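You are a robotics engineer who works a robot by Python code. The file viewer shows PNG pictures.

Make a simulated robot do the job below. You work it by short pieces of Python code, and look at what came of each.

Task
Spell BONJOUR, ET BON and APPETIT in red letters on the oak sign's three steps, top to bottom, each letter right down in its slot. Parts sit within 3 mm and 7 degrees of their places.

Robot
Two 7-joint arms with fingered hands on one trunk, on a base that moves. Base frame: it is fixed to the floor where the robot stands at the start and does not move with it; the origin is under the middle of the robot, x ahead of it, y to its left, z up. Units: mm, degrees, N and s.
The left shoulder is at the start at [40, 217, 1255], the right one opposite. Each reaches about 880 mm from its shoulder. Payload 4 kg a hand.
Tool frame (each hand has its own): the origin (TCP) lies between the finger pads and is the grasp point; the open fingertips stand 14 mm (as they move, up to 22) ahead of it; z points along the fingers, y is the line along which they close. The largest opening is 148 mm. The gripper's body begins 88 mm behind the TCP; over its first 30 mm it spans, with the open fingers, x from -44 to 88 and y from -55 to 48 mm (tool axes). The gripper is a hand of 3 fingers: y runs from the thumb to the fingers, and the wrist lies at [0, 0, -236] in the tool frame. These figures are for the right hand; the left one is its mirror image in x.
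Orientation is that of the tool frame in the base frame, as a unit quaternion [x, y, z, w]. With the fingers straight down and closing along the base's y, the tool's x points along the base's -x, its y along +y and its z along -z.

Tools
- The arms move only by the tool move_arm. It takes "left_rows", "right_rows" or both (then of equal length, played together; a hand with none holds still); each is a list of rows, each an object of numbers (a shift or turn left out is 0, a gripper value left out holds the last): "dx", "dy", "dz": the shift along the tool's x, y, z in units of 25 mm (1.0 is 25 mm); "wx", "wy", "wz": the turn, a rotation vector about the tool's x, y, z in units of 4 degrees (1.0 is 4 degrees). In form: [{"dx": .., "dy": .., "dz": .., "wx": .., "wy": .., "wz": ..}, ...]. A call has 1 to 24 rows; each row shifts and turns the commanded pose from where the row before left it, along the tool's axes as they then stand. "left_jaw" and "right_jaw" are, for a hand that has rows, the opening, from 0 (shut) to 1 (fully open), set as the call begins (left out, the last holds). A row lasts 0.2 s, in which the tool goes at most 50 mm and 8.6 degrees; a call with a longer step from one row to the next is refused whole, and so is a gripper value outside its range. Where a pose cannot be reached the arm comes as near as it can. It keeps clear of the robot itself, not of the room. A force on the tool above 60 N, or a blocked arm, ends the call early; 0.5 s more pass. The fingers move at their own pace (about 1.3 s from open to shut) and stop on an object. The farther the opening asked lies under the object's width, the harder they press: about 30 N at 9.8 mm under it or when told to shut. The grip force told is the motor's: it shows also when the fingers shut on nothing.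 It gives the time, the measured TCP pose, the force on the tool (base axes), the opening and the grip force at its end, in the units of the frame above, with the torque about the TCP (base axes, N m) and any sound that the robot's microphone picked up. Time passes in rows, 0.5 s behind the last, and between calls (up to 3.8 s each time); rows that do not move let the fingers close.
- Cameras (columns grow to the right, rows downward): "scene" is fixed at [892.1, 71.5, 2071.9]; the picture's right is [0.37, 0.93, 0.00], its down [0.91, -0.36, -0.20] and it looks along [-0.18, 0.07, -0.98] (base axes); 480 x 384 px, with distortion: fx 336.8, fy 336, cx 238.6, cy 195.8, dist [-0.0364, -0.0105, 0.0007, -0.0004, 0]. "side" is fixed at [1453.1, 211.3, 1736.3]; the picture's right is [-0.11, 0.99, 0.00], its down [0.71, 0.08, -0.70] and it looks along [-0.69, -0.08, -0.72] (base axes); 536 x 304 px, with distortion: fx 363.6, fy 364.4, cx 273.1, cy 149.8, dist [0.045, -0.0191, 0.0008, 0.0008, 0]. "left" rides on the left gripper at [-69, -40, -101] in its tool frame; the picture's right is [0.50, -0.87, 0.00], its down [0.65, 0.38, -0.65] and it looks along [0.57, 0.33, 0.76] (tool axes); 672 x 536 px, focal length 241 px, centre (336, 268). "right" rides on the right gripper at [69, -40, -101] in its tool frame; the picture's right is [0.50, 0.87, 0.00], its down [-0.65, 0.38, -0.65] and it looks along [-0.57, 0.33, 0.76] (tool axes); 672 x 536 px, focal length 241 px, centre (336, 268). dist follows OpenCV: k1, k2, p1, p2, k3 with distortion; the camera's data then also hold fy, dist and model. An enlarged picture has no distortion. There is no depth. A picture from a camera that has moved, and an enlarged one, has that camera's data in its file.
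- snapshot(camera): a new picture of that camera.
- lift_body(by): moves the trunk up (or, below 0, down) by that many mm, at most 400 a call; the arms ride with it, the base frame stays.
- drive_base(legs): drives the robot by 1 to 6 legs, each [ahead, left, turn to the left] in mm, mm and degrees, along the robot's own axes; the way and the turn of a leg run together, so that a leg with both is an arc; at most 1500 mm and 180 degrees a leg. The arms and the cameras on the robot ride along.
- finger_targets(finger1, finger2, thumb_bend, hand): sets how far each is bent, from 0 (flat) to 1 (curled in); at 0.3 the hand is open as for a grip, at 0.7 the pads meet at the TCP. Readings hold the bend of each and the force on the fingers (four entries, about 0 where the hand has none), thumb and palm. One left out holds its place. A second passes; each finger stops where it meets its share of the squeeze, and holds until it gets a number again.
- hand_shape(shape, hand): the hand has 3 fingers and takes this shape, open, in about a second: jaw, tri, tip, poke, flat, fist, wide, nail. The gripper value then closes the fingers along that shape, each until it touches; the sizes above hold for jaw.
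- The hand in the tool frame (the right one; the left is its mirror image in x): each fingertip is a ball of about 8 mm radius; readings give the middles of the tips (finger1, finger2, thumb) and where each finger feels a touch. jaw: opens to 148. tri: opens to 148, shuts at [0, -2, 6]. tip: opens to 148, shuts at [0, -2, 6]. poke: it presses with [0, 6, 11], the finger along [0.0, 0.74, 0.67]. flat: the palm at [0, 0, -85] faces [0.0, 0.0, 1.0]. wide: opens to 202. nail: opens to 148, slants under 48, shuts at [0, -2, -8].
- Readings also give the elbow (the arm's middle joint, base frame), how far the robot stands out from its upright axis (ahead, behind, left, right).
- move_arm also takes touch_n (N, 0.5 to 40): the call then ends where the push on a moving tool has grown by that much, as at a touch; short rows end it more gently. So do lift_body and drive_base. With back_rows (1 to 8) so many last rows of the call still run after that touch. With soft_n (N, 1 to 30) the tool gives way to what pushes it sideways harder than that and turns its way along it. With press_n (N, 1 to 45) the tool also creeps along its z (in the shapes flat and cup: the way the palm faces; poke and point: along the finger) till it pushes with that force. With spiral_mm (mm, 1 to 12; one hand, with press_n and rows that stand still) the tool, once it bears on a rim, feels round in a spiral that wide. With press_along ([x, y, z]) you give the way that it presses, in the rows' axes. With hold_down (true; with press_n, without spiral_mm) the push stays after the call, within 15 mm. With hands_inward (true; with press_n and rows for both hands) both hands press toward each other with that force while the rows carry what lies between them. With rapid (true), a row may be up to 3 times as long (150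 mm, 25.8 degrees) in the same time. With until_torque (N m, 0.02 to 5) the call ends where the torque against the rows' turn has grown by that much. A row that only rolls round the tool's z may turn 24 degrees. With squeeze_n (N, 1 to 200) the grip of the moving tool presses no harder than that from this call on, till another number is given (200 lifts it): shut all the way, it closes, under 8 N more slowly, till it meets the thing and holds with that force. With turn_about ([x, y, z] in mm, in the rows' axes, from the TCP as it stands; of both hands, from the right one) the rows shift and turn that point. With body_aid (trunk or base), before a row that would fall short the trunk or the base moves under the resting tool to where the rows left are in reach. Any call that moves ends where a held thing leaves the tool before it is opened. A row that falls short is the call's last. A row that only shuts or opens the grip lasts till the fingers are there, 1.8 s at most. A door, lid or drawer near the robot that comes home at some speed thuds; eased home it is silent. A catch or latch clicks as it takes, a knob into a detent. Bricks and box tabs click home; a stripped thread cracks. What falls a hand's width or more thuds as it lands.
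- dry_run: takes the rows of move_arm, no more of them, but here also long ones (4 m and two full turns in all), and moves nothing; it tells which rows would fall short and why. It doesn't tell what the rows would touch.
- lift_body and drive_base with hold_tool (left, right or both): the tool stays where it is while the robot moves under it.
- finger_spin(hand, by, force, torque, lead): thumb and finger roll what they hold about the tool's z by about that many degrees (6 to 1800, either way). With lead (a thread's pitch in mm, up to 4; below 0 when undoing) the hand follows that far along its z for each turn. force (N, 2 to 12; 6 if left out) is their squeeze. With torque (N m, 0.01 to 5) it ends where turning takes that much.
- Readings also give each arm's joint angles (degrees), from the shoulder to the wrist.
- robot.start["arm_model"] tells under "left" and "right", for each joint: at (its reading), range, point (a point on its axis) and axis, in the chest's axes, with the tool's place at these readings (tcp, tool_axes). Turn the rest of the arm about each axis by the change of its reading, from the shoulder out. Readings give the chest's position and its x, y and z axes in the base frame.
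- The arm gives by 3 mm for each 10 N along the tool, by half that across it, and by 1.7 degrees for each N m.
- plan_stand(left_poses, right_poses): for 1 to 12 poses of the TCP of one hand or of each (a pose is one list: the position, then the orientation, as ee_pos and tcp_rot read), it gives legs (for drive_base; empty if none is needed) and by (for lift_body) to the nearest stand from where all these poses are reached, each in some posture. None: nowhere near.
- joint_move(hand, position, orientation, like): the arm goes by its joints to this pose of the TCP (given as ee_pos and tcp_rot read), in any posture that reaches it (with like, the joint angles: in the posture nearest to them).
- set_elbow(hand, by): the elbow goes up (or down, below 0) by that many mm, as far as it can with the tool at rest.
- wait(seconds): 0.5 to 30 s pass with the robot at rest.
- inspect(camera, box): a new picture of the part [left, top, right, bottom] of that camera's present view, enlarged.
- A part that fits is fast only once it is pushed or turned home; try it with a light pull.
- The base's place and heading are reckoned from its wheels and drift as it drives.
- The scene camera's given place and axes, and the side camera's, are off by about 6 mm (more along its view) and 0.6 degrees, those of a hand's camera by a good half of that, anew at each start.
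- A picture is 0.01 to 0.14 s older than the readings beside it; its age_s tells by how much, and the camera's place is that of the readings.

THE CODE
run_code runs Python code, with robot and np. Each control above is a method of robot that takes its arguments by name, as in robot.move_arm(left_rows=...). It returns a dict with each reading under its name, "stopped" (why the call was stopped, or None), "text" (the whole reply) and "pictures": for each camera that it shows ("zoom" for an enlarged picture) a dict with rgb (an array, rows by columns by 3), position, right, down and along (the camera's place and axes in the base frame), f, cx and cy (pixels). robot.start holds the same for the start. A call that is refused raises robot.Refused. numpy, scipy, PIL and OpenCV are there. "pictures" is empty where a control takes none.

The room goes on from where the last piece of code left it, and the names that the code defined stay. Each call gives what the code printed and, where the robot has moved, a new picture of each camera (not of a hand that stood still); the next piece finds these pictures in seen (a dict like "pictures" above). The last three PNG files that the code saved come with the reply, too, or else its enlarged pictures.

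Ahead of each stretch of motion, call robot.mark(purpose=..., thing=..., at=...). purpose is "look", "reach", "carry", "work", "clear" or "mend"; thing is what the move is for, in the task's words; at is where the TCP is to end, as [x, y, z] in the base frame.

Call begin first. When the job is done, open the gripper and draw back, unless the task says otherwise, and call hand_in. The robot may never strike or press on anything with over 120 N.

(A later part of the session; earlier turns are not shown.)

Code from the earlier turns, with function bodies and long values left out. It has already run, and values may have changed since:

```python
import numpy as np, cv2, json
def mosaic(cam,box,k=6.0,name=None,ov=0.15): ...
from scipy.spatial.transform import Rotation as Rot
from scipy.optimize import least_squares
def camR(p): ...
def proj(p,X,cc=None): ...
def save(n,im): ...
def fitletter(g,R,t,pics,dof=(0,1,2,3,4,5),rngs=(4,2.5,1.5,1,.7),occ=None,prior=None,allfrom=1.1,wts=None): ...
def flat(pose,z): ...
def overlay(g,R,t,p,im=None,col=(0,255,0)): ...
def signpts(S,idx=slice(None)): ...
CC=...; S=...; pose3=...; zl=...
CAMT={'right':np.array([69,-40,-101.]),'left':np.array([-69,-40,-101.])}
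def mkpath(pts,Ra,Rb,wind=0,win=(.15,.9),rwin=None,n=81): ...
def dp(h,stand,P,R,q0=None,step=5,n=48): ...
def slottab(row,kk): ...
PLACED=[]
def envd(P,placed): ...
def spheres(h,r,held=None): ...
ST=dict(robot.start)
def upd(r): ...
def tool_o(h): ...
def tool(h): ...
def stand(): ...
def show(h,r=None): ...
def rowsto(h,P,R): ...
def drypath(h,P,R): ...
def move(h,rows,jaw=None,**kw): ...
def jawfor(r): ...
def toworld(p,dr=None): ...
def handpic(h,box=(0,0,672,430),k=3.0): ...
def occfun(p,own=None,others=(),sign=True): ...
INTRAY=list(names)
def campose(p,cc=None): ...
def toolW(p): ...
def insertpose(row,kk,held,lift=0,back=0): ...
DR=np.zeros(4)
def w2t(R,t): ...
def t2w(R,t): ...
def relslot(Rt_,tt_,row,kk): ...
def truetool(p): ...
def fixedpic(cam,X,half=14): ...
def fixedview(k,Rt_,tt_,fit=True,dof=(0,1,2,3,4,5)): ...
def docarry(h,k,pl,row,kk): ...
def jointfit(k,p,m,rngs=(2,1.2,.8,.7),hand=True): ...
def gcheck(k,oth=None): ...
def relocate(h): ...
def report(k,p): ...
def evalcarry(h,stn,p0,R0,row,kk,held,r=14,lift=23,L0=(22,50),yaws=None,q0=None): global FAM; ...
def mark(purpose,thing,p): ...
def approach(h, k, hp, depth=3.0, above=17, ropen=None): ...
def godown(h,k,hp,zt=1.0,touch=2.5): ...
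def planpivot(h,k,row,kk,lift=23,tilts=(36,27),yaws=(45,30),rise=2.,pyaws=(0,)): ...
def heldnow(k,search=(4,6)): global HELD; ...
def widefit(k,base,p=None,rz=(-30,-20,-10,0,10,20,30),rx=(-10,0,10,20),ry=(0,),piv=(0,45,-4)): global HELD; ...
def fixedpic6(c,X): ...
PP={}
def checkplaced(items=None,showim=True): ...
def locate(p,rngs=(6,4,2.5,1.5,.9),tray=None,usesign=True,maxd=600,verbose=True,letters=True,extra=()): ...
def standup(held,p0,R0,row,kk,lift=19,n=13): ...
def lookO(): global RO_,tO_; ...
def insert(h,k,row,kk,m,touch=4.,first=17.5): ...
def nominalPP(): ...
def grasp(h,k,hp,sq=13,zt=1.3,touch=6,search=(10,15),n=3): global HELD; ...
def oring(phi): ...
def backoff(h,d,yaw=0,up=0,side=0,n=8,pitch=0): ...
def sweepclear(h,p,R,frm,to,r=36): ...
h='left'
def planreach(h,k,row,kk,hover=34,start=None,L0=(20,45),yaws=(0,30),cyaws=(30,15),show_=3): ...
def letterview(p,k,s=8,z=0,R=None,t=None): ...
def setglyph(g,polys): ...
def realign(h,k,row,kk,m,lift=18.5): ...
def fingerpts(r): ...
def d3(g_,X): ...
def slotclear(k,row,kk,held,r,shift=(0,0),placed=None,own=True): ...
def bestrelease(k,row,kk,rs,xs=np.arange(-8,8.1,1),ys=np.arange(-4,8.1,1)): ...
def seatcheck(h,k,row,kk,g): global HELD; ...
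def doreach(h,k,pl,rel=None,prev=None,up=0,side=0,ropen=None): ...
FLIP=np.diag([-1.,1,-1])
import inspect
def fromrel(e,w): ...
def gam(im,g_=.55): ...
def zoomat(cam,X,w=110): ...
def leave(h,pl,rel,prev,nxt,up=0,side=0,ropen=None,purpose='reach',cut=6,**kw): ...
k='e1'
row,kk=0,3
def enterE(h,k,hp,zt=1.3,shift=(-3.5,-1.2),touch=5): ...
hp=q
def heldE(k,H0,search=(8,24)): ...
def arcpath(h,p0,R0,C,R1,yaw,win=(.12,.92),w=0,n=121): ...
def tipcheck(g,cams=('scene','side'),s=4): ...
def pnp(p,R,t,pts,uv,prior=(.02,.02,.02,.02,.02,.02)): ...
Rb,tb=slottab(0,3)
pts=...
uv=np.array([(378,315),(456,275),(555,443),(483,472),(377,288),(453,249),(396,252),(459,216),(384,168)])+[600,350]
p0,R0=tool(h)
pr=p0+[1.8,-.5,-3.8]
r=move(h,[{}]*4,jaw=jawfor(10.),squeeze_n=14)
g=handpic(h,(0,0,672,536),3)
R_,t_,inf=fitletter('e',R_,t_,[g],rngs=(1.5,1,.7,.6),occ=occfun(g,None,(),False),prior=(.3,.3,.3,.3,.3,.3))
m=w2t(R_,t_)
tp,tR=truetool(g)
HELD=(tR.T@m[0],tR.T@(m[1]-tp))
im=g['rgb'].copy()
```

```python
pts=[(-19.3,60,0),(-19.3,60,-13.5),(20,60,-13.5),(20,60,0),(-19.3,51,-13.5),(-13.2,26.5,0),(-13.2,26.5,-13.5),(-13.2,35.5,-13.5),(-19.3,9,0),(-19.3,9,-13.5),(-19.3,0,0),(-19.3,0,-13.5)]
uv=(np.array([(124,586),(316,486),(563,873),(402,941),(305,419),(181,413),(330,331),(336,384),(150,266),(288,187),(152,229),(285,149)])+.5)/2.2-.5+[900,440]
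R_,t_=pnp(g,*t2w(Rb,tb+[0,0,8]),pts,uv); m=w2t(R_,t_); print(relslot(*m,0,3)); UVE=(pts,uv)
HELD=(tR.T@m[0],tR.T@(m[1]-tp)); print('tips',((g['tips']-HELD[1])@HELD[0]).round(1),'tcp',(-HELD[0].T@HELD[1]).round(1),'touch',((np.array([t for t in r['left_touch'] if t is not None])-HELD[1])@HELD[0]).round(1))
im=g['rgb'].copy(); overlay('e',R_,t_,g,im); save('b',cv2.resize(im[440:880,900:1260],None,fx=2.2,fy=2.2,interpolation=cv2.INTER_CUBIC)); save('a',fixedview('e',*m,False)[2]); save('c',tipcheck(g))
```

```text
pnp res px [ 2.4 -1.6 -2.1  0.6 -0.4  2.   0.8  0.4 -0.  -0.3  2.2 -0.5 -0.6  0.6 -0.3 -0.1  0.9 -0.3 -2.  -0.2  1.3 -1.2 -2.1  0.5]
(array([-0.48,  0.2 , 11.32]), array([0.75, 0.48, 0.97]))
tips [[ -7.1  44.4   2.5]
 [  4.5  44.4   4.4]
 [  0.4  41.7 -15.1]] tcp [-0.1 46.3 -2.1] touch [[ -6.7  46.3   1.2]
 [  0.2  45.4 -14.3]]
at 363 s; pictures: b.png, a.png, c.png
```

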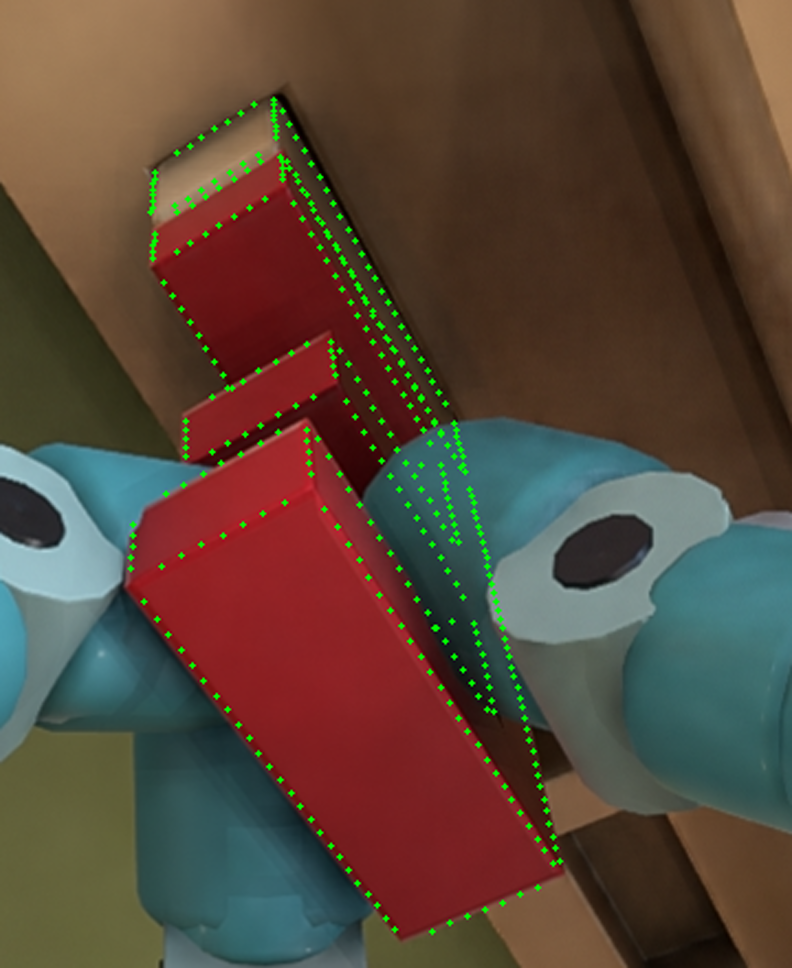

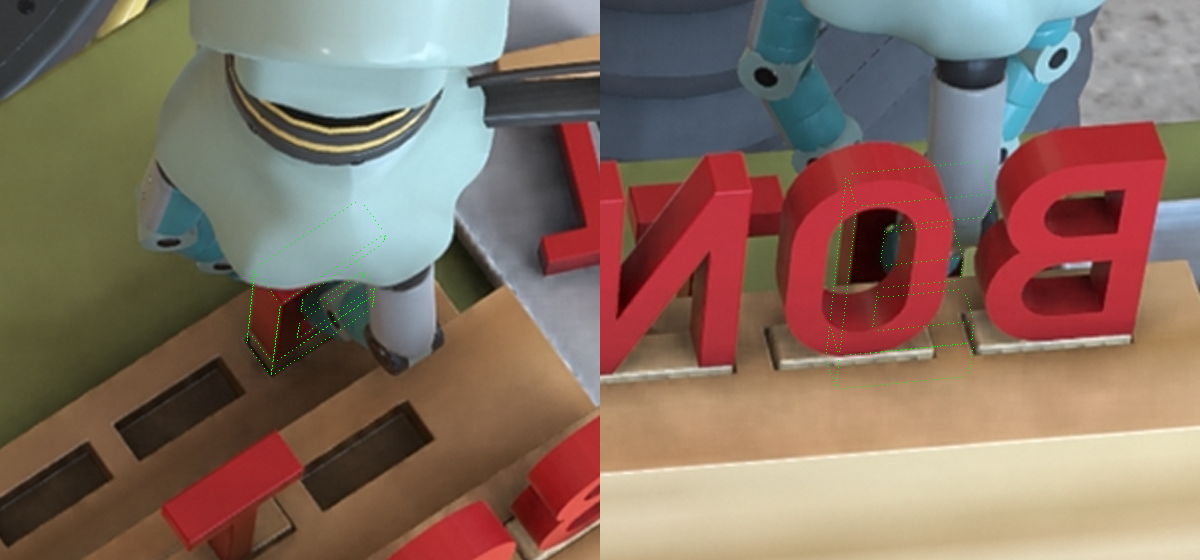

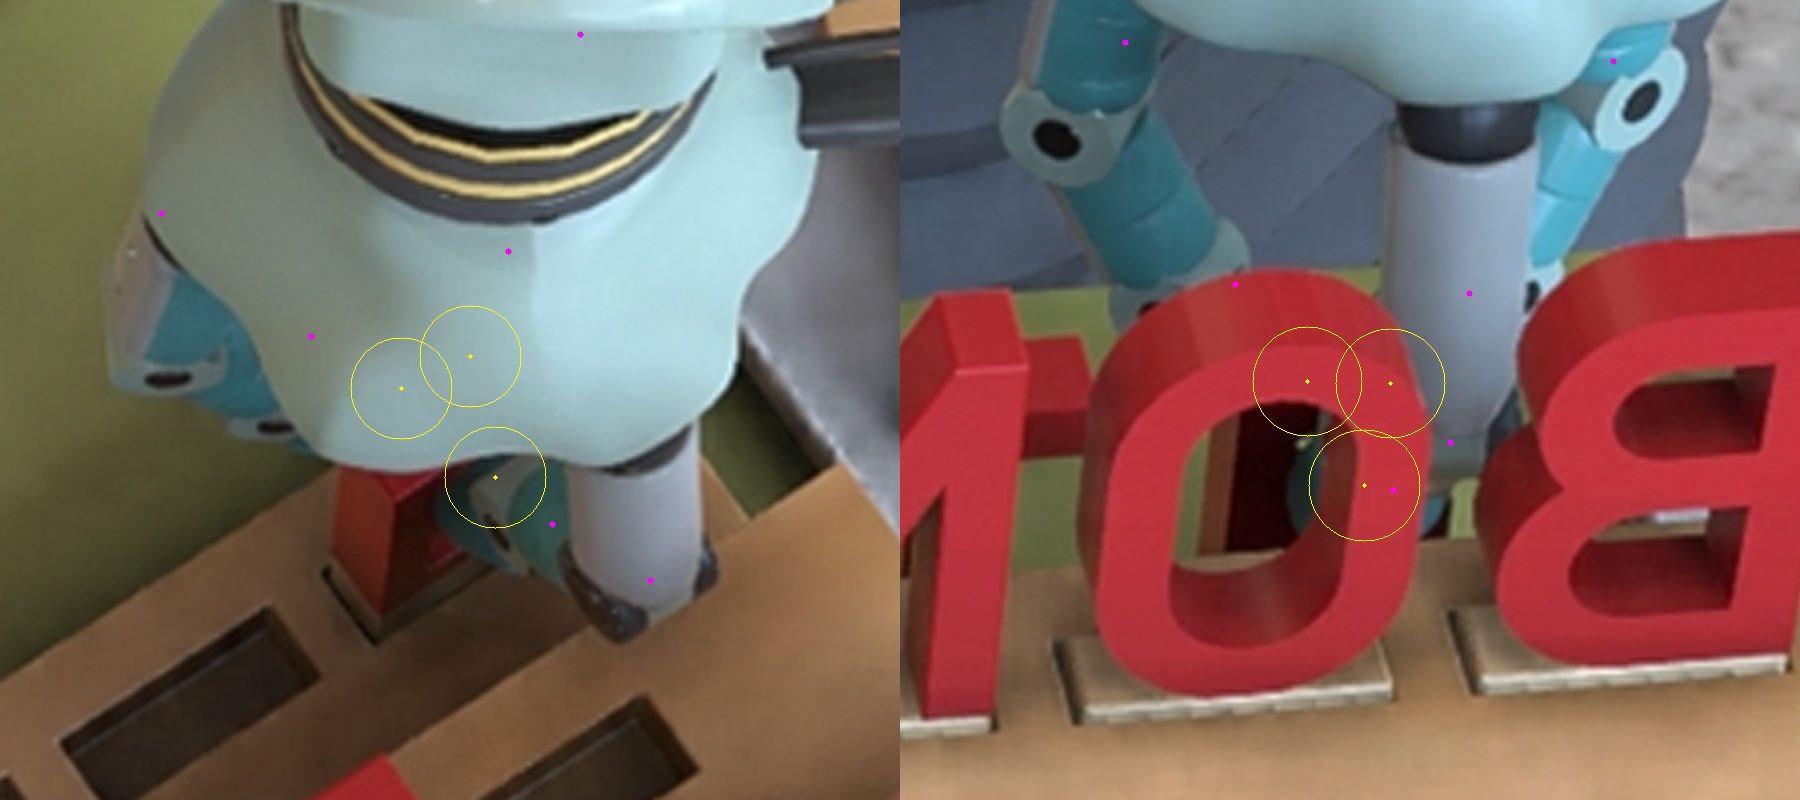

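```python
PLACED[:]=[x for x in PLACED if x[0]!='e1']; PP.pop('e1',None)
HELDe=HELD; HELD=(HELDe[0]@FLIP,HELDe[1]+HELDe[0]@[0,0,-13.5]); k='E1'; row,kk=1,2.5
pb,Rb_=insertpose(row,kk,HELD,lift=21); p0,R0=tool(h); print(pb,Rb_.round(2)); held=(-HELD[0].T@HELD[1],HELD[0].T); stn=stand(); q0=np.array(ST[h+'_joint angles'])
r1=mkpath([p0,pb],R0,Rb_,0,n=2)[2]; w=0 if r1<0 else -1
pl=arcpath(h,p0,R0,[p0,p0+[0,0,45],p0+[-8,-2,85],[p0[0]+5,pb[1]+5,pb[2]+12],pb+[-25,0,12],pb+[0,0,8],pb],Rb_,0,win=(.1,.8),w=w); d=dp(h,stn,pl['P'],pl['R'],q0=q0,step=5)
SPh,SRh=spheres(h,12,held); X=pl['P'][:,None]+np.einsum('nij,kj->nki',pl['R'],SPh); cl=envd(X,PLACED)-SRh
print(round(pl['roll']),round(d['m']),round(d['jump']),d['q'][-1].round(),'\nhand',cl[::8,:20].min(1).round(),'\nletter',cl[::8,20:].min(1).round(),'\n',cl[-1].round(),drypath(h,pl['P'],pl['R'])); print(pl['P'][::10].round())
```

```text
[ 85.66 127.41 963.01] [[ 0.02  1.   -0.02]
 [ 1.   -0.02  0.01]
 [ 0.01 -0.02 -1.  ]]
-179 30 13 [  70.   53.  -58.   84.  125. -133.  117.] 
hand [14. 22. 27. 35. 44. 42. 38. 38. 33. 26. 18. 12. 11. 10. 10.  9.] 
letter [-4. 14. 30. 29. 24. 20. 18. 16. 16. 15. 14. 13. 10.  9.  8.  5.] 
 [ 18.  20.  20.   9.  15.  10.  15.  21.  11.  15.  21.  24.  39.  60.  77.  19.  55.  82. 111.  80.   5.  31.  32.   5.   9.  14.] None
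[[ 16. 149. 890.]
 [ 16. 148. 911.]
 [ 15. 147. 930.]
 [ 16. 145. 945.]
 [ 20. 142. 957.]
 [ 25. 139. 964.]
 [ 34. 136. 969.]
 [ 44. 133. 972.]
 [ 56. 130. 972.]
 [ 67. 129. 971.]
 [ 77. 128. 969.]
 [ 83. 127. 967.]
 [ 86. 127. 963.]]
at 363 s; pictures: scene, side
```

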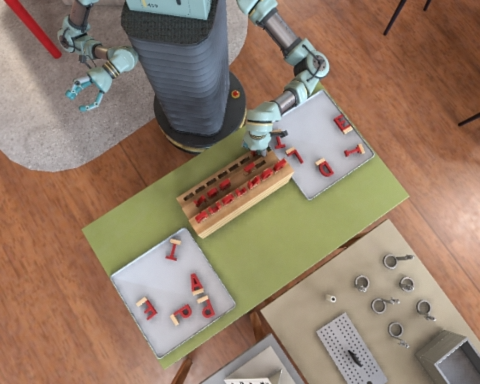

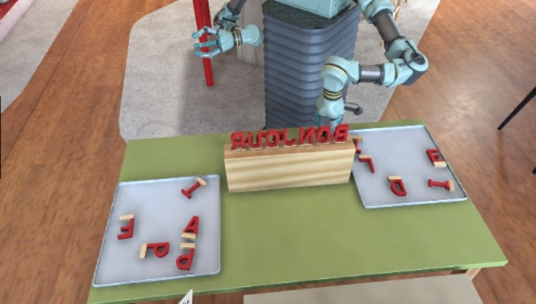

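```python
r=docarry(h,k,pl,row,kk)
g=handpic(h,(0,0,672,536),3); g['dr']=DR.copy(); locate(g,(4,3,2,1.2,.8)); tp,tR=truetool(g); m0=(tR@HELD[0],tp+tR@HELD[1]); print('as held',relslot(*m0,row,kk))
im=g['rgb'].copy(); overlay('E',*t2w(*m0),g,im); P_,_=signpts(S)
for u in proj(g,P_):
    if np.abs(u).max()<1e4: cv2.circle(im,(int(u[0]),int(u[1])),1,(0,255,255),-1)
save('b',np.hstack([cv2.resize(x[420:900,880:1280],None,fx=2.2,fy=2.2,interpolation=cv2.INTER_CUBIC) for x in(g['rgb'],im)])); save('a',fixedview(k,*m0,False)[2])
```

```text
rows 25 err [1.5 1.8 0.4] [-0.06  0.07  0.03]
left t 369.1 stop None p [ 87.1 129.2 963.4] z [-0.02  0.01 -1.  ] F [-0.3, 0.7, -0.1] gap 14.2 grip 10.3 ff [9.5, 7.7, 0.1, 0.0, 11.6, 0.0] 
   tips [[-6.6, 5.5, 2.7], [4.7, 6.4, 1.8], [0.2, -12.9, 4.8]] r [ 8.6  7.9 12.9] q [  84.   56.  -81.   85.  126. -116.  109.] elb [ -31.  383. 1186.]
    left_touch : [[-6.2, 4.3, 0.5], [3.5, 3.8, 1.7], [-0.1, -10.6, 0.9]]
    left joints allow a turn about the tool's z of : [310.0, -70.0]
locate [ 2.68 -2.37  0.6  -0.03  0.06  0.14] med 0.123 [('I', 263), ('D', 34), ('L', 38), ('E2', 296), ('T3', 19), ('B2', 20), ('N2', 138), ('T2', 54)] 369
as held (array([-1.87,  2.16, 19.5 ]), array([ 0.03,  0.18, -0.04]))
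at 369 s; pictures: scene, left, side, b.png, a.png
```

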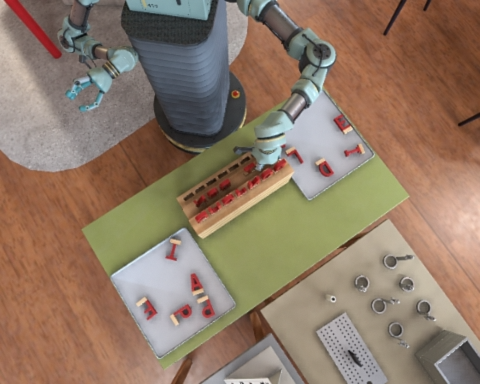

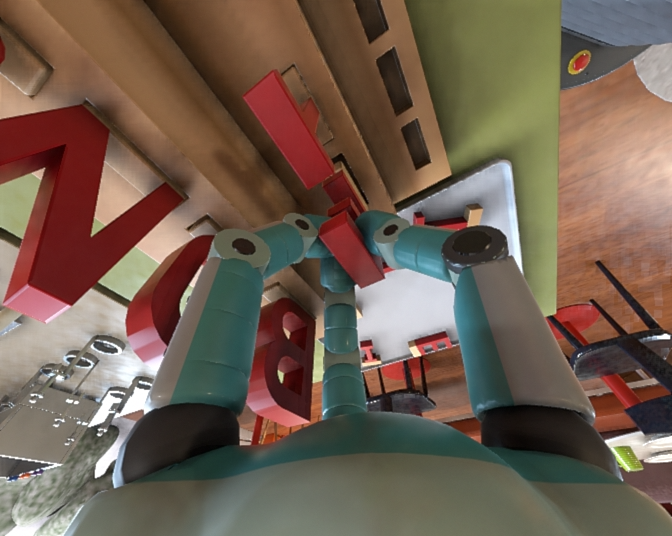

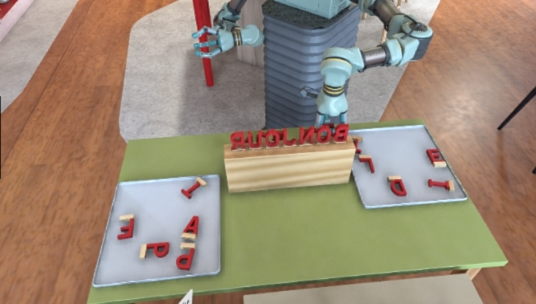

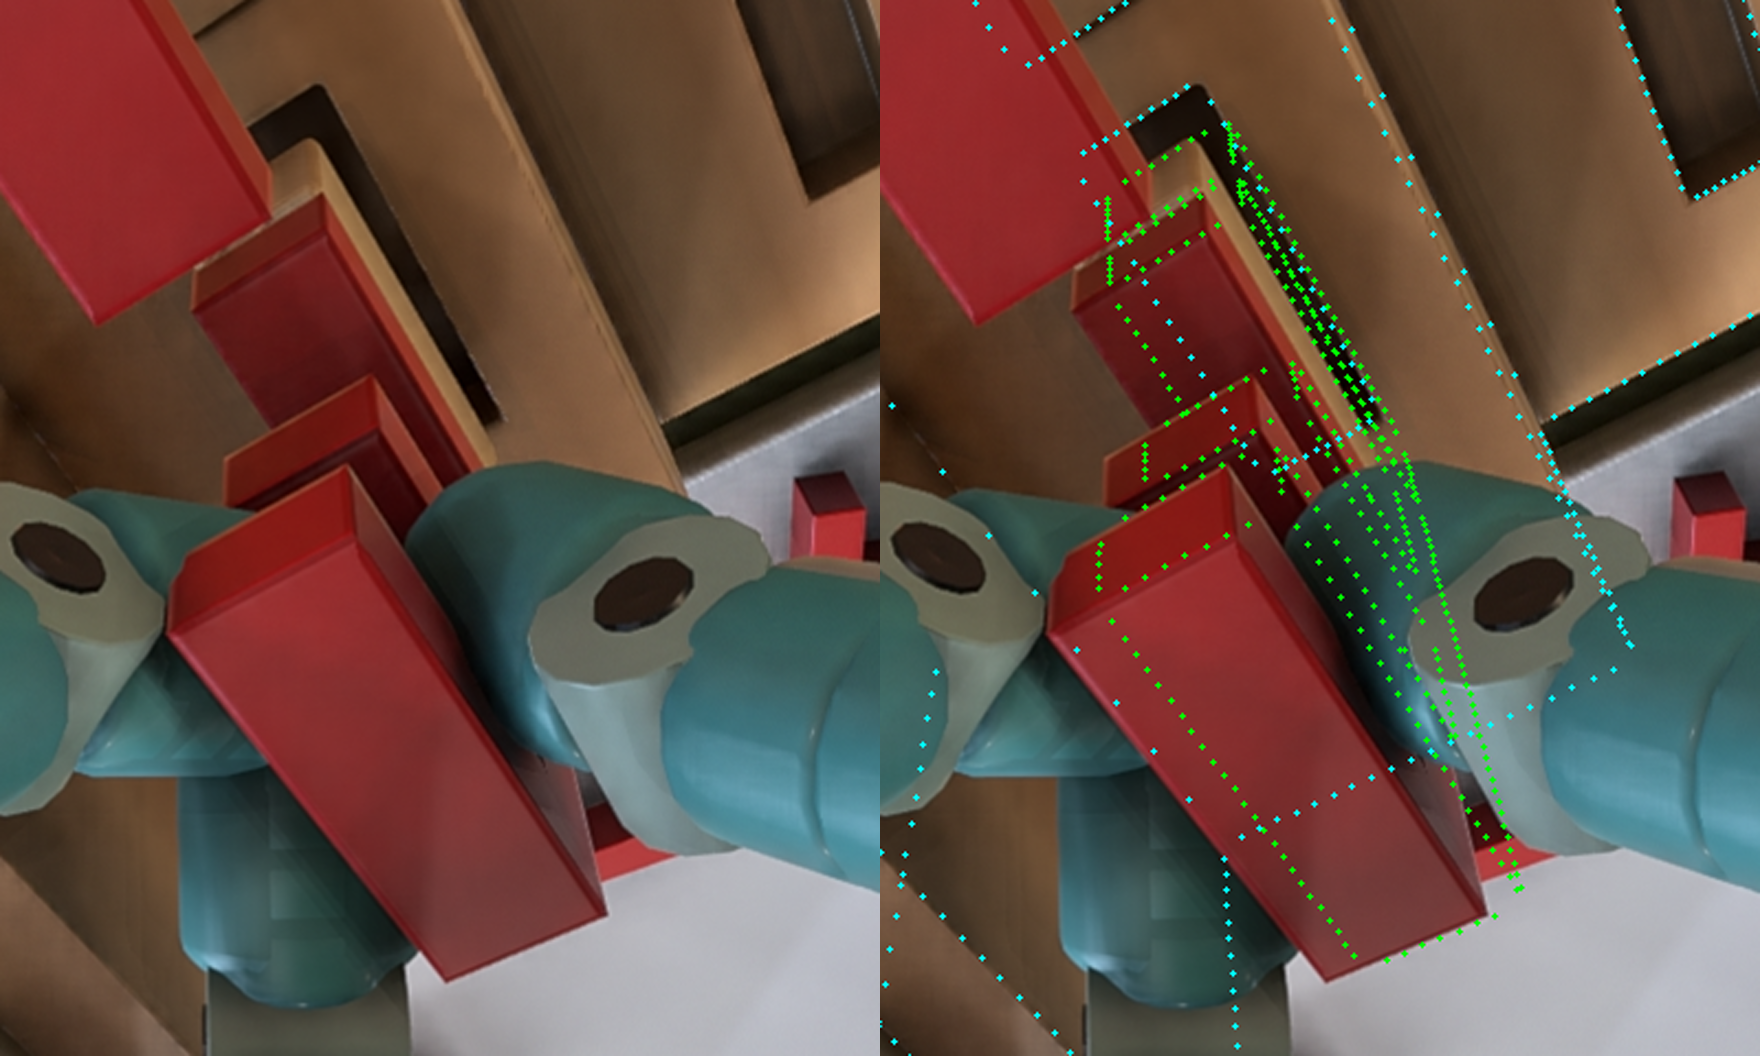

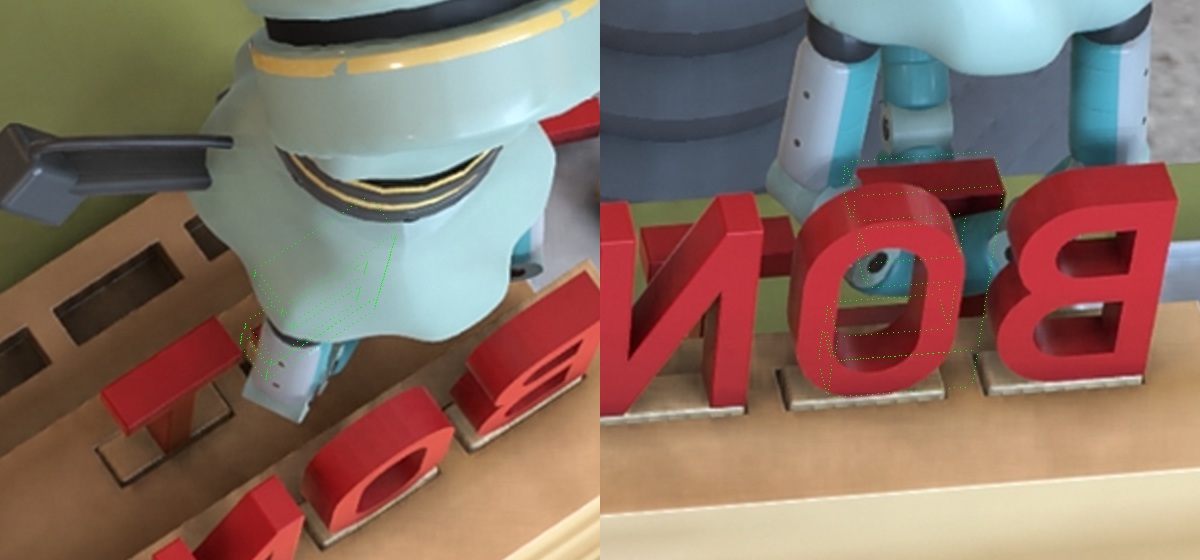

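```python
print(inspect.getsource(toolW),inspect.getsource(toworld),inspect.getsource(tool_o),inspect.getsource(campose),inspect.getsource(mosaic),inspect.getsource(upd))
for nm,p_ in(('g',g),('hp',hp)):
    tp_,tR_=p_['tool']; print(nm,((p_['odo']['position']-tp_)@tR_).round(2),(p_['odo']['along']@tR_).round(4),(p_['odo']['right']@tR_).round(4))
for i in range(3):
    z=robot.snapshot(camera='left'); pz=z['pictures']['left']; tp_,tR_=tool_o(h); print(((np.array(pz['position'])-tp_)@tR_).round(2),z.get('left_ee_pos'),ST['left_ee_pos'],pz.get('age_s'))
print(CAMT,CC['left'])
```

```text
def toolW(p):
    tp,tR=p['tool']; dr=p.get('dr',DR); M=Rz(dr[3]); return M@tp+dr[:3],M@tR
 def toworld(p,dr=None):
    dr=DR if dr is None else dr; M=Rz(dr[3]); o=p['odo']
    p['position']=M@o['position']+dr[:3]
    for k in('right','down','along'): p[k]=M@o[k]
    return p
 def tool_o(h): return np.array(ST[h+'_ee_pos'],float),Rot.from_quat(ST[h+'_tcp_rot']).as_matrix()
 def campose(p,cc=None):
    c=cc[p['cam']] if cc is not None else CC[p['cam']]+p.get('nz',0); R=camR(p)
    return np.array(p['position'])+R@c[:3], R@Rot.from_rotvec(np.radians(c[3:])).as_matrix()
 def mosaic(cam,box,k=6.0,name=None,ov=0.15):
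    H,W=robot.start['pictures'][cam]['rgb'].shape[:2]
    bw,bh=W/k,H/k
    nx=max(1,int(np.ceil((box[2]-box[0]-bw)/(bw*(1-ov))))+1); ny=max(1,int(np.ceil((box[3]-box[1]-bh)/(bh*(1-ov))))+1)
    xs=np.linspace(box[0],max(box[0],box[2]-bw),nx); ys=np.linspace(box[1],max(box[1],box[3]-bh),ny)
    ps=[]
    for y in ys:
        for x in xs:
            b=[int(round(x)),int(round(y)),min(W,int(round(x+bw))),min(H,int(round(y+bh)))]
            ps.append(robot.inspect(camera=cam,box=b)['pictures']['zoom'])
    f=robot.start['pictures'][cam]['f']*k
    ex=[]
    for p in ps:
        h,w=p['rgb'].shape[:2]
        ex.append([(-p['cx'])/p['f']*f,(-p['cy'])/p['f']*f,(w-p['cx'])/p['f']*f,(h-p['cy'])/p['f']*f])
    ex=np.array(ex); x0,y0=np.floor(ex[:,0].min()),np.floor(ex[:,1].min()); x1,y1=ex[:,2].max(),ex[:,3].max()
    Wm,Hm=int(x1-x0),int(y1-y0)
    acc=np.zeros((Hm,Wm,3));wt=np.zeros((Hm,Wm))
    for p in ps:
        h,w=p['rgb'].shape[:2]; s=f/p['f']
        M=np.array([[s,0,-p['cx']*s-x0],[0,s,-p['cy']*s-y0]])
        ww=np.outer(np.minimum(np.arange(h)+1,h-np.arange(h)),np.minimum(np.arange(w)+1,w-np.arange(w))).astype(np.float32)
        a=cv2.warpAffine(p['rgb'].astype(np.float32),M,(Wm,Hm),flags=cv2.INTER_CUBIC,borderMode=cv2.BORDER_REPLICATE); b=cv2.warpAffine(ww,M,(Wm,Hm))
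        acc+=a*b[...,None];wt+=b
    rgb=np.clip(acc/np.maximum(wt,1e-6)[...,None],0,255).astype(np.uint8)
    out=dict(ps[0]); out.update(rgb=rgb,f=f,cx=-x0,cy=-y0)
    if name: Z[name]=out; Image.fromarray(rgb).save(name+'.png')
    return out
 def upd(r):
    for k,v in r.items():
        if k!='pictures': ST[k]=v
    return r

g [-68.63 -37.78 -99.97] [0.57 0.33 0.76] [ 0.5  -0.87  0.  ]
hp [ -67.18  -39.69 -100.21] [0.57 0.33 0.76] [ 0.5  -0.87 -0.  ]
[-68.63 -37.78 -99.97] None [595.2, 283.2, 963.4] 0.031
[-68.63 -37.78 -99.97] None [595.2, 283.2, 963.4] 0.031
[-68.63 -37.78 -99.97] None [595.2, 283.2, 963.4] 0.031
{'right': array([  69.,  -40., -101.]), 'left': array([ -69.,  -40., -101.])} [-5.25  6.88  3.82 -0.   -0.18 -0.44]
at 369 s; pictures: none, as the robot has not moved
```

```python
CIT={}
for hh in('left','right'):
    p_=robot.start['pictures'][hh]; tR_=Rot.from_quat(robot.start[hh+'_tcp_rot']).as_matrix(); print(hh,((np.array(p_['position'])-robot.start[hh+'_ee_pos'])@tR_).round(2),(tR_.T@camR(p_)).round(4).tolist())
    CIT[hh]=((np.array(p_['position'])-robot.start[hh+'_ee_pos'])@tR_,Rot.from_matrix(tR_.T@camR(p_)).as_matrix())
print(list(r['pictures']))
if 'left' in r['pictures']:
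    p_=r['pictures']['left']; tR_=Rot.from_quat(r['left_tcp_rot']).as_matrix(); print(((np.array(p_['position'])-r['left_ee_pos'])@tR_).round(2))
```

```text
left [ -69.2   -40.9  -100.86] [[0.5006, 0.6551, 0.566], [-0.8657, 0.3785, 0.3276], [0.0004, -0.654, 0.7565]]
right [ 69.7  -39.9  -99.98] [[0.4995, -0.6549, -0.5671], [0.8663, 0.3767, 0.328], [-0.0011, -0.6552, 0.7555]]
[]
at 369 s; pictures: none, as the robot has not moved
```

```python
Mx=np.diag([-1.,1,1]); RCl=np.array([[.5,.655,.5665],[-.866,.378,.3275],[0,-.6545,.756]]); u_,s_,vt_=np.linalg.svd(RCl); RCl=u_@vt_
RCT={'left':RCl,'right':Mx@RCl@Mx}
def fixtool(m):
    o=m['odo']; Rc=camR(o); tR=Rc@RCT[m['cam']].T; m['tool']=(o['position']-tR@CAMT[m['cam']],tR); return m
def handpic(h,box=(0,0,672,430),k=3.0):
    m=mosaic(h,box,k=k,ov=.08); m['cam']=h; m['odo']={a:np.array(m[a],float) for a in('position','right','down','along')}
    fixtool(m); m['tips']=np.array(ST[h+'_fingertips']); return toworld(m)
print(RCT['right'].round(3)); old=g['tool']; fixtool(g); print(g['tool'][0]-old[0],np.degrees(Rot.from_matrix(g['tool'][1]@old[1].T).as_rotvec()))
pts=[(19.3,60,-13.5),(19.3,60,0),(-20,60,0),(-20,60,-13.5),(19.3,51,0),(13.2,26.5,-13.5),(13.2,26.5,0),(13.2,35.5,0),(19.3,9,-13.5),(19.3,9,0),(19.3,0,-13.5),(19.3,0,0),(20,-14,0)]
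uv=(np.array([(166,633),(358,536),(608,915),(446,983),(346,465),(223,459),(372,375),(378,428),(191,310),(329,232),(193,272),(325,193),(316,133)])+.5)/2.2-.5+[880,420]
R_,t_=pnp(g,*t2w(*m0),pts,uv); m=w2t(R_,t_); print(relslot(*m,row,kk)); tp,tR=truetool(g); HELD=(tR.T@m[0],tR.T@(m[1]-tp))
print('tips',((g['tips']-HELD[1])@HELD[0]).round(1),'tcp',(-HELD[0].T@HELD[1]).round(1),'touch',((np.array([t for t in r['left_touch'] if t is not None])-HELD[1])@HELD[0]).round(1))
mj,inf=jointfit(k,g,m,rngs=(.9,.7)); print(relslot(*mj,row,kk),inf['n'],inf['med'])
im=g['rgb'].copy(); overlay('E',R_,t_,g,im); save('b',cv2.resize(im[420:900,880:1280],None,fx=2.2,fy=2.2,interpolation=cv2.INTER_CUBIC)); save('a',fixedview(k,*m,False)[2]); save('c',tipcheck(g))
```

```text
[[ 0.5  -0.66 -0.57]
 [ 0.87  0.38  0.33]
 [-0.   -0.65  0.76]]
[ 2.01  0.93 -0.99] [ 0.03 -0.09  0.17]
pnp res px [ 2.8 -1.  -2.5 -0.3 -1.   2.2  1.1  0.7  0.1  0.2  2.4 -1.1 -0.7  0.6 -0.5  0.3  1.3 -0.3 -1.9 -1.   1.6 -1.1 -1.6 -0.2 -1.2  0.9]
(array([ 1.47,  1.86, 19.5 ]), array([-0.38,  0.27,  0.58]))
tips [[  6.4  42.4 -15.4]
 [ -4.8  43.5 -16.6]
 [ -0.8  40.6   2.8]] tcp [ -0.2  45.3 -10.1] touch [[  6.1  44.6 -14.3]
 [ -3.7  43.6 -14. ]
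 [ -0.4  44.5   0.5]]
(array([ 1.09,  2.28, 20.07]), array([0.53, 0.73, 0.87])) [148, 15, 30] 0.13146548906126626
at 369 s; pictures: b.png, a.png, c.png
```

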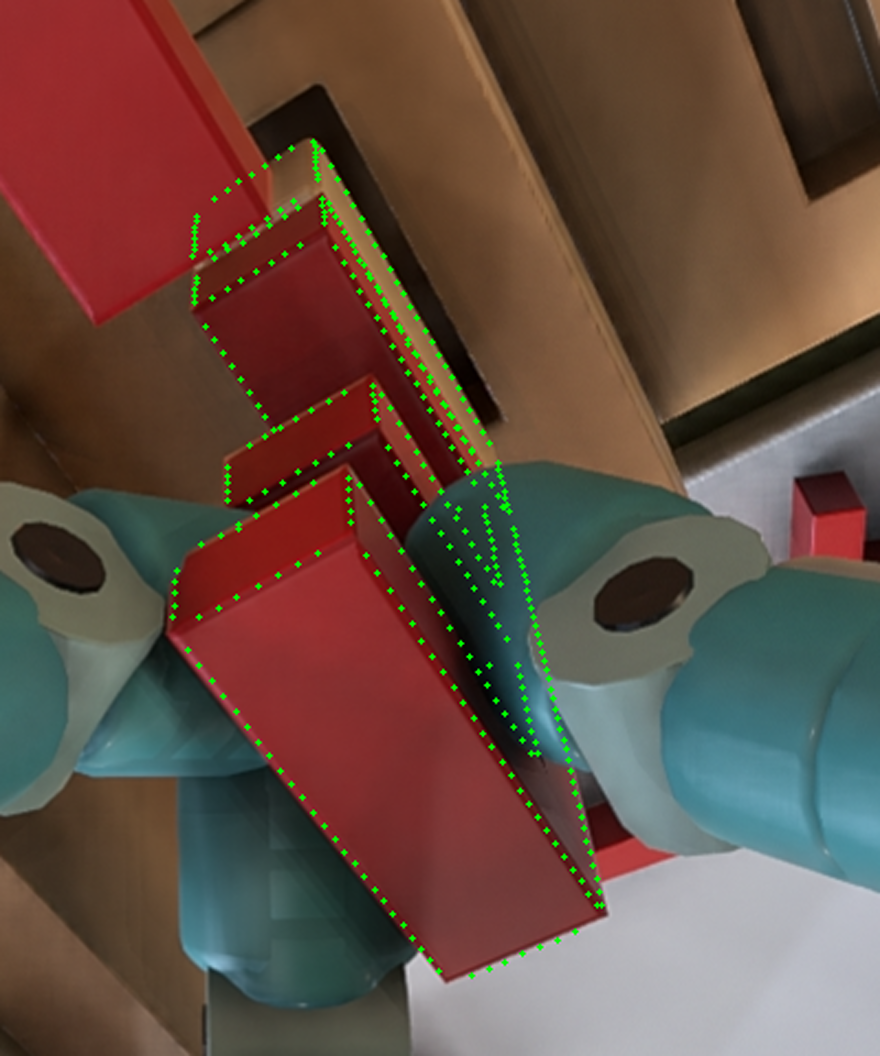

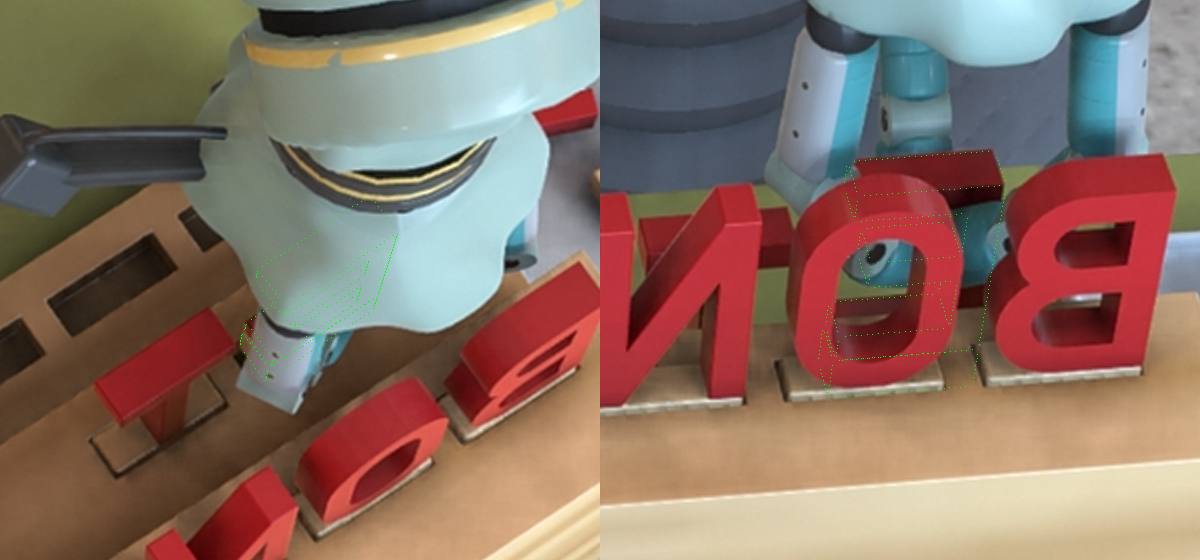

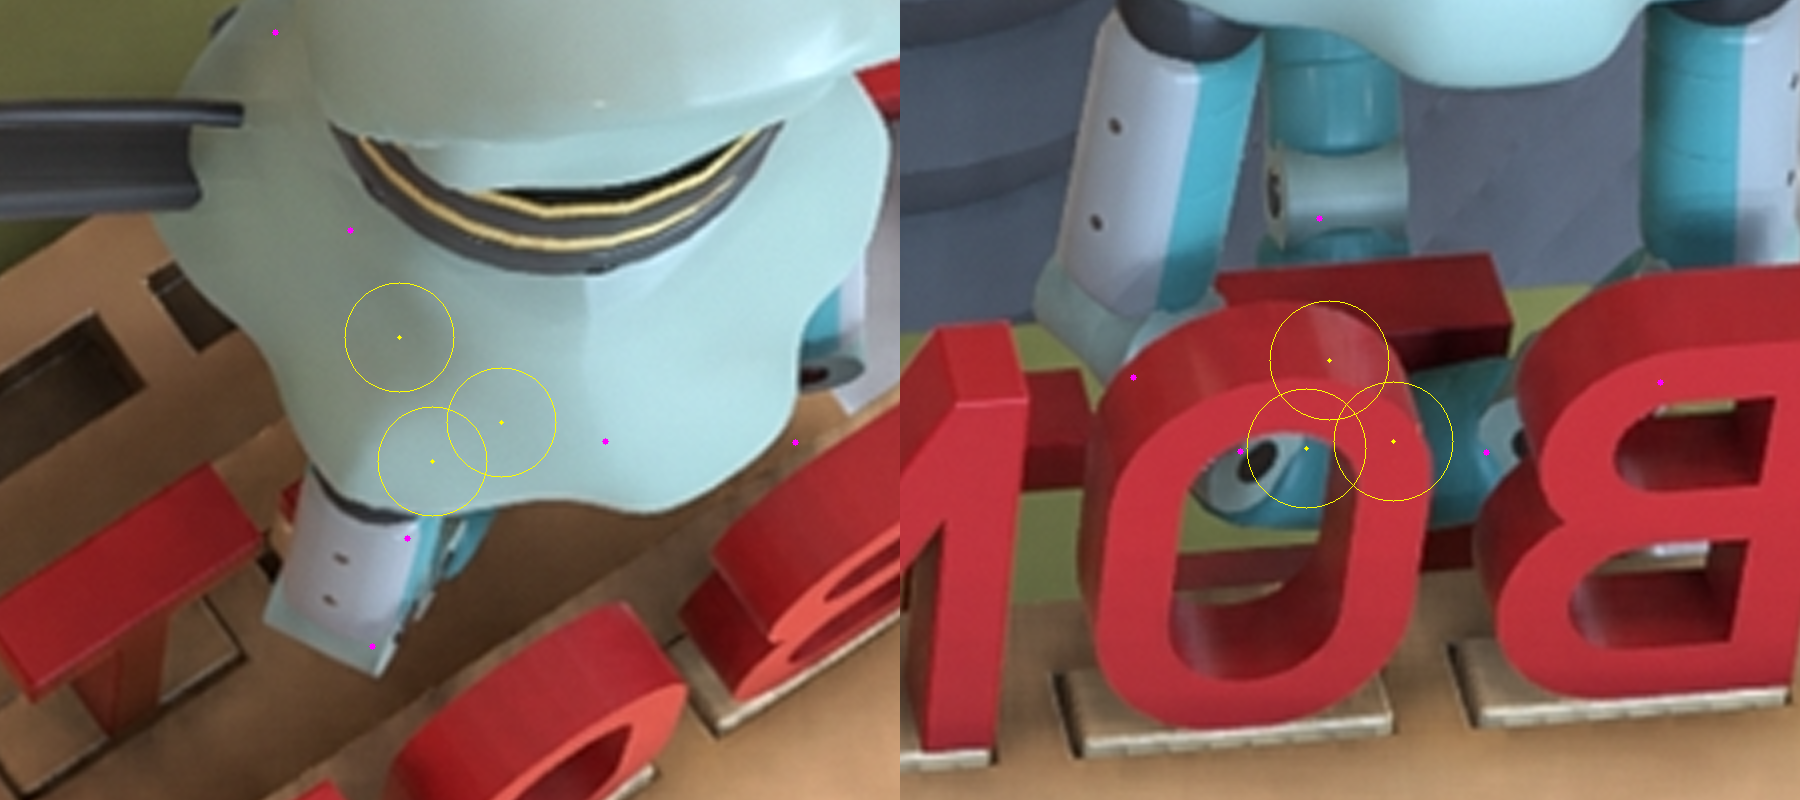

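```python
Rb,tb=slottab(row,kk); m=fromrel((1.3,2.0,19.7),(0,.4,.7))
r=insert(h,k,row,kk,m)
g=handpic(h,(0,0,672,536),3); g['dr']=DR.copy(); locate(g,(4,3,2,1.2,.8)); tp,tR=truetool(g); m0=(tR@HELD[0],tp+tR@HELD[1]); print('as held',relslot(*m0,row,kk))
im=g['rgb'].copy(); overlay('E',*t2w(*m0),g,im)
save('b',np.hstack([cv2.resize(x[420:900,880:1280],None,fx=2.,fy=2.,interpolation=cv2.INTER_CUBIC) for x in(g['rgb'],im)])); save('a',fixedview(k,*m0,False)[2])
```

```text
left t 372.5 stop stopped in row 14 (left hand): the force on the tool changed by as much as was asked; the commanded pose now lies on the row's line, as far along as the tool got p [ 85.9 126.2 946.6] z [-0.01  0.01 -1.  ] F [0.1, 1.4, 0.1] gap 13.9 grip 13.2 ff [14.3, 0.1, 0.0, 0.0, 14.9, 0.0] 
   tips [[-6.5, 5.1, 2.0], [4.7, 6.4, 1.8], [0.4, -12.4, 4.4]] r [ 8.3  7.9 12.4] q [  82.   56.  -81.   86.  123. -113.  108.] elb [ -31.  382. 1176.]
    left_touch : [[-5.9, 4.1, 1.1], None, [-0.2, -10.8, 1.4]]
    left joints allow a turn about the tool's z of : [300.0, -70.0]
    stopped in row 14 (left hand) : the force on the tool changed by as much as was asked; the commanded pose now lies on the row's line, as far along as the tool got
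left to seat [ 0.5 -0.9  0.9]
locate [ 2.26 -3.13  0.67 -0.12  0.06  0.03] med 0.157 [('I', 252), ('D', 42), ('L', 136), ('E2', 213), ('N2', 122), ('T2', 47)] 349
as held (array([-0.82, -1.14,  2.07]), array([-0.59, -0.07, -0.02]))
at 372 s; pictures: scene, left, side, b.png, a.png
```

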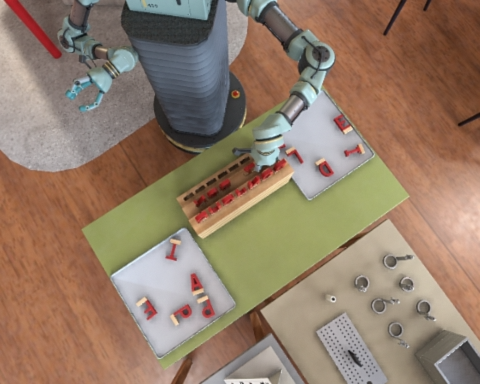

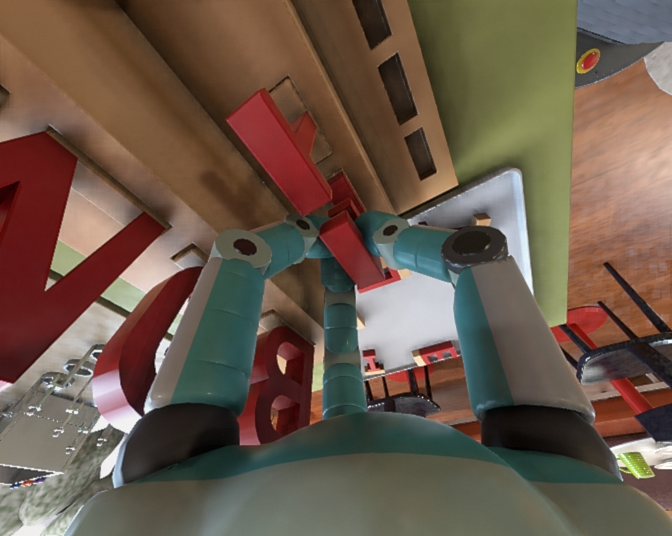

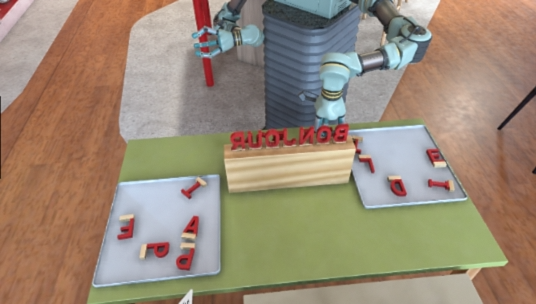

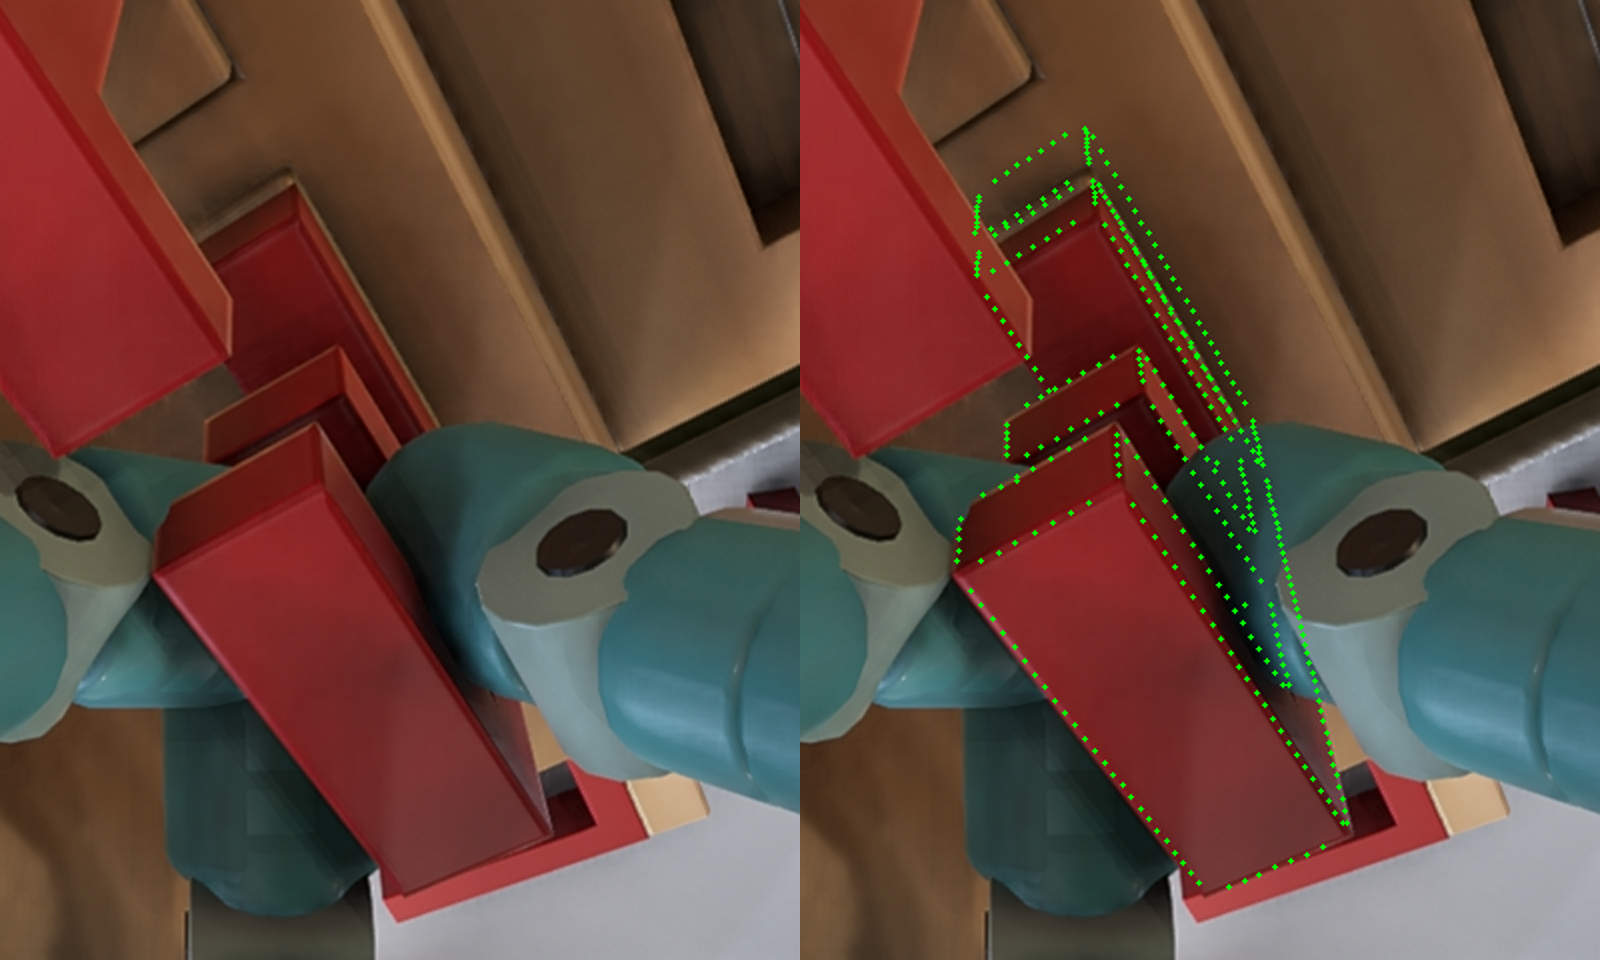

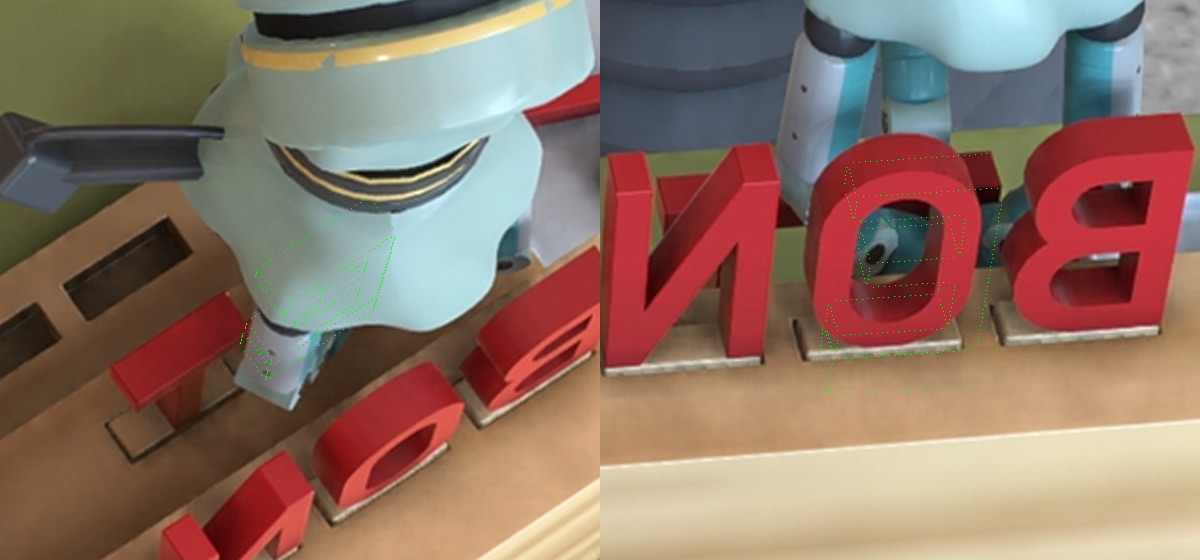

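```python
PLACED.append(('E1',1,2.5)); nominalPP(); INTRAY[:]=[x for x in INTRAY if x!='e1']; print(INTRAY)
for kx in('T3','L'):
    R_,t_=flat(pose3[kx],zl); pss=[fixedpic(c,t_+R_@[0,25,0]) for c in('scene','side')]
    R2,t2,inf=fitletter(kx[0],R_,t_,pss,dof=(0,1,5),rngs=(2,1.2,.8),prior=[.1]*6,occ=occfun({},kx,[(o,flat(pose3[o],zl)) for o in INTRAY],True)); print(kx,inf)
gcheck('T3')
k='T3'; row,kk=0,-3
o=planreach(h,k,row,kk,yaws=(0,),cyaws=(30,15,45),show_=5,start=(0,0,1),L0=(25,55))
```

```text
['P1', 'A', 'P2', 'F', 'T1', 'I', 'D', 'L', 'E2', 'T3']
T3 {'n': [82, 200], 'med': 0.23698998274510624, 'x': array([-0.04,  0.16, -0.55])}
L {'n': [275, 267], 'med': 0.18680326943525272, 'x': array([ 0.41, -0.99, -0.24])}
T3 open tips [[0.0, 72.3], [18.2, 40.8], [-18.2, 40.8]] own [4.3 2.2 2.2] tray [ 6.1  9.7 28.3] contacts [[0.0, 66.0, 15.0, 0.0], [12.0, 45.0, 14.0, 52.0], [-12.0, 45.0, 14.0, 52.0]]
cost 5326 | reach yaw 0 roll 200 m 30 j 15 viol 8 n 27 [  41.   72.  -50.  102.  108. -104. -100.] | carry yaw 30 roll -21 m 15 j 11 [  70.   -2. -121.   59.   60. -136.   -1.] 
    dry None | all None
cam -60 ok
at 372 s; pictures: scene, side, 2019_zoom.png, 2020_zoom.png, 2021_zoom.png
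```

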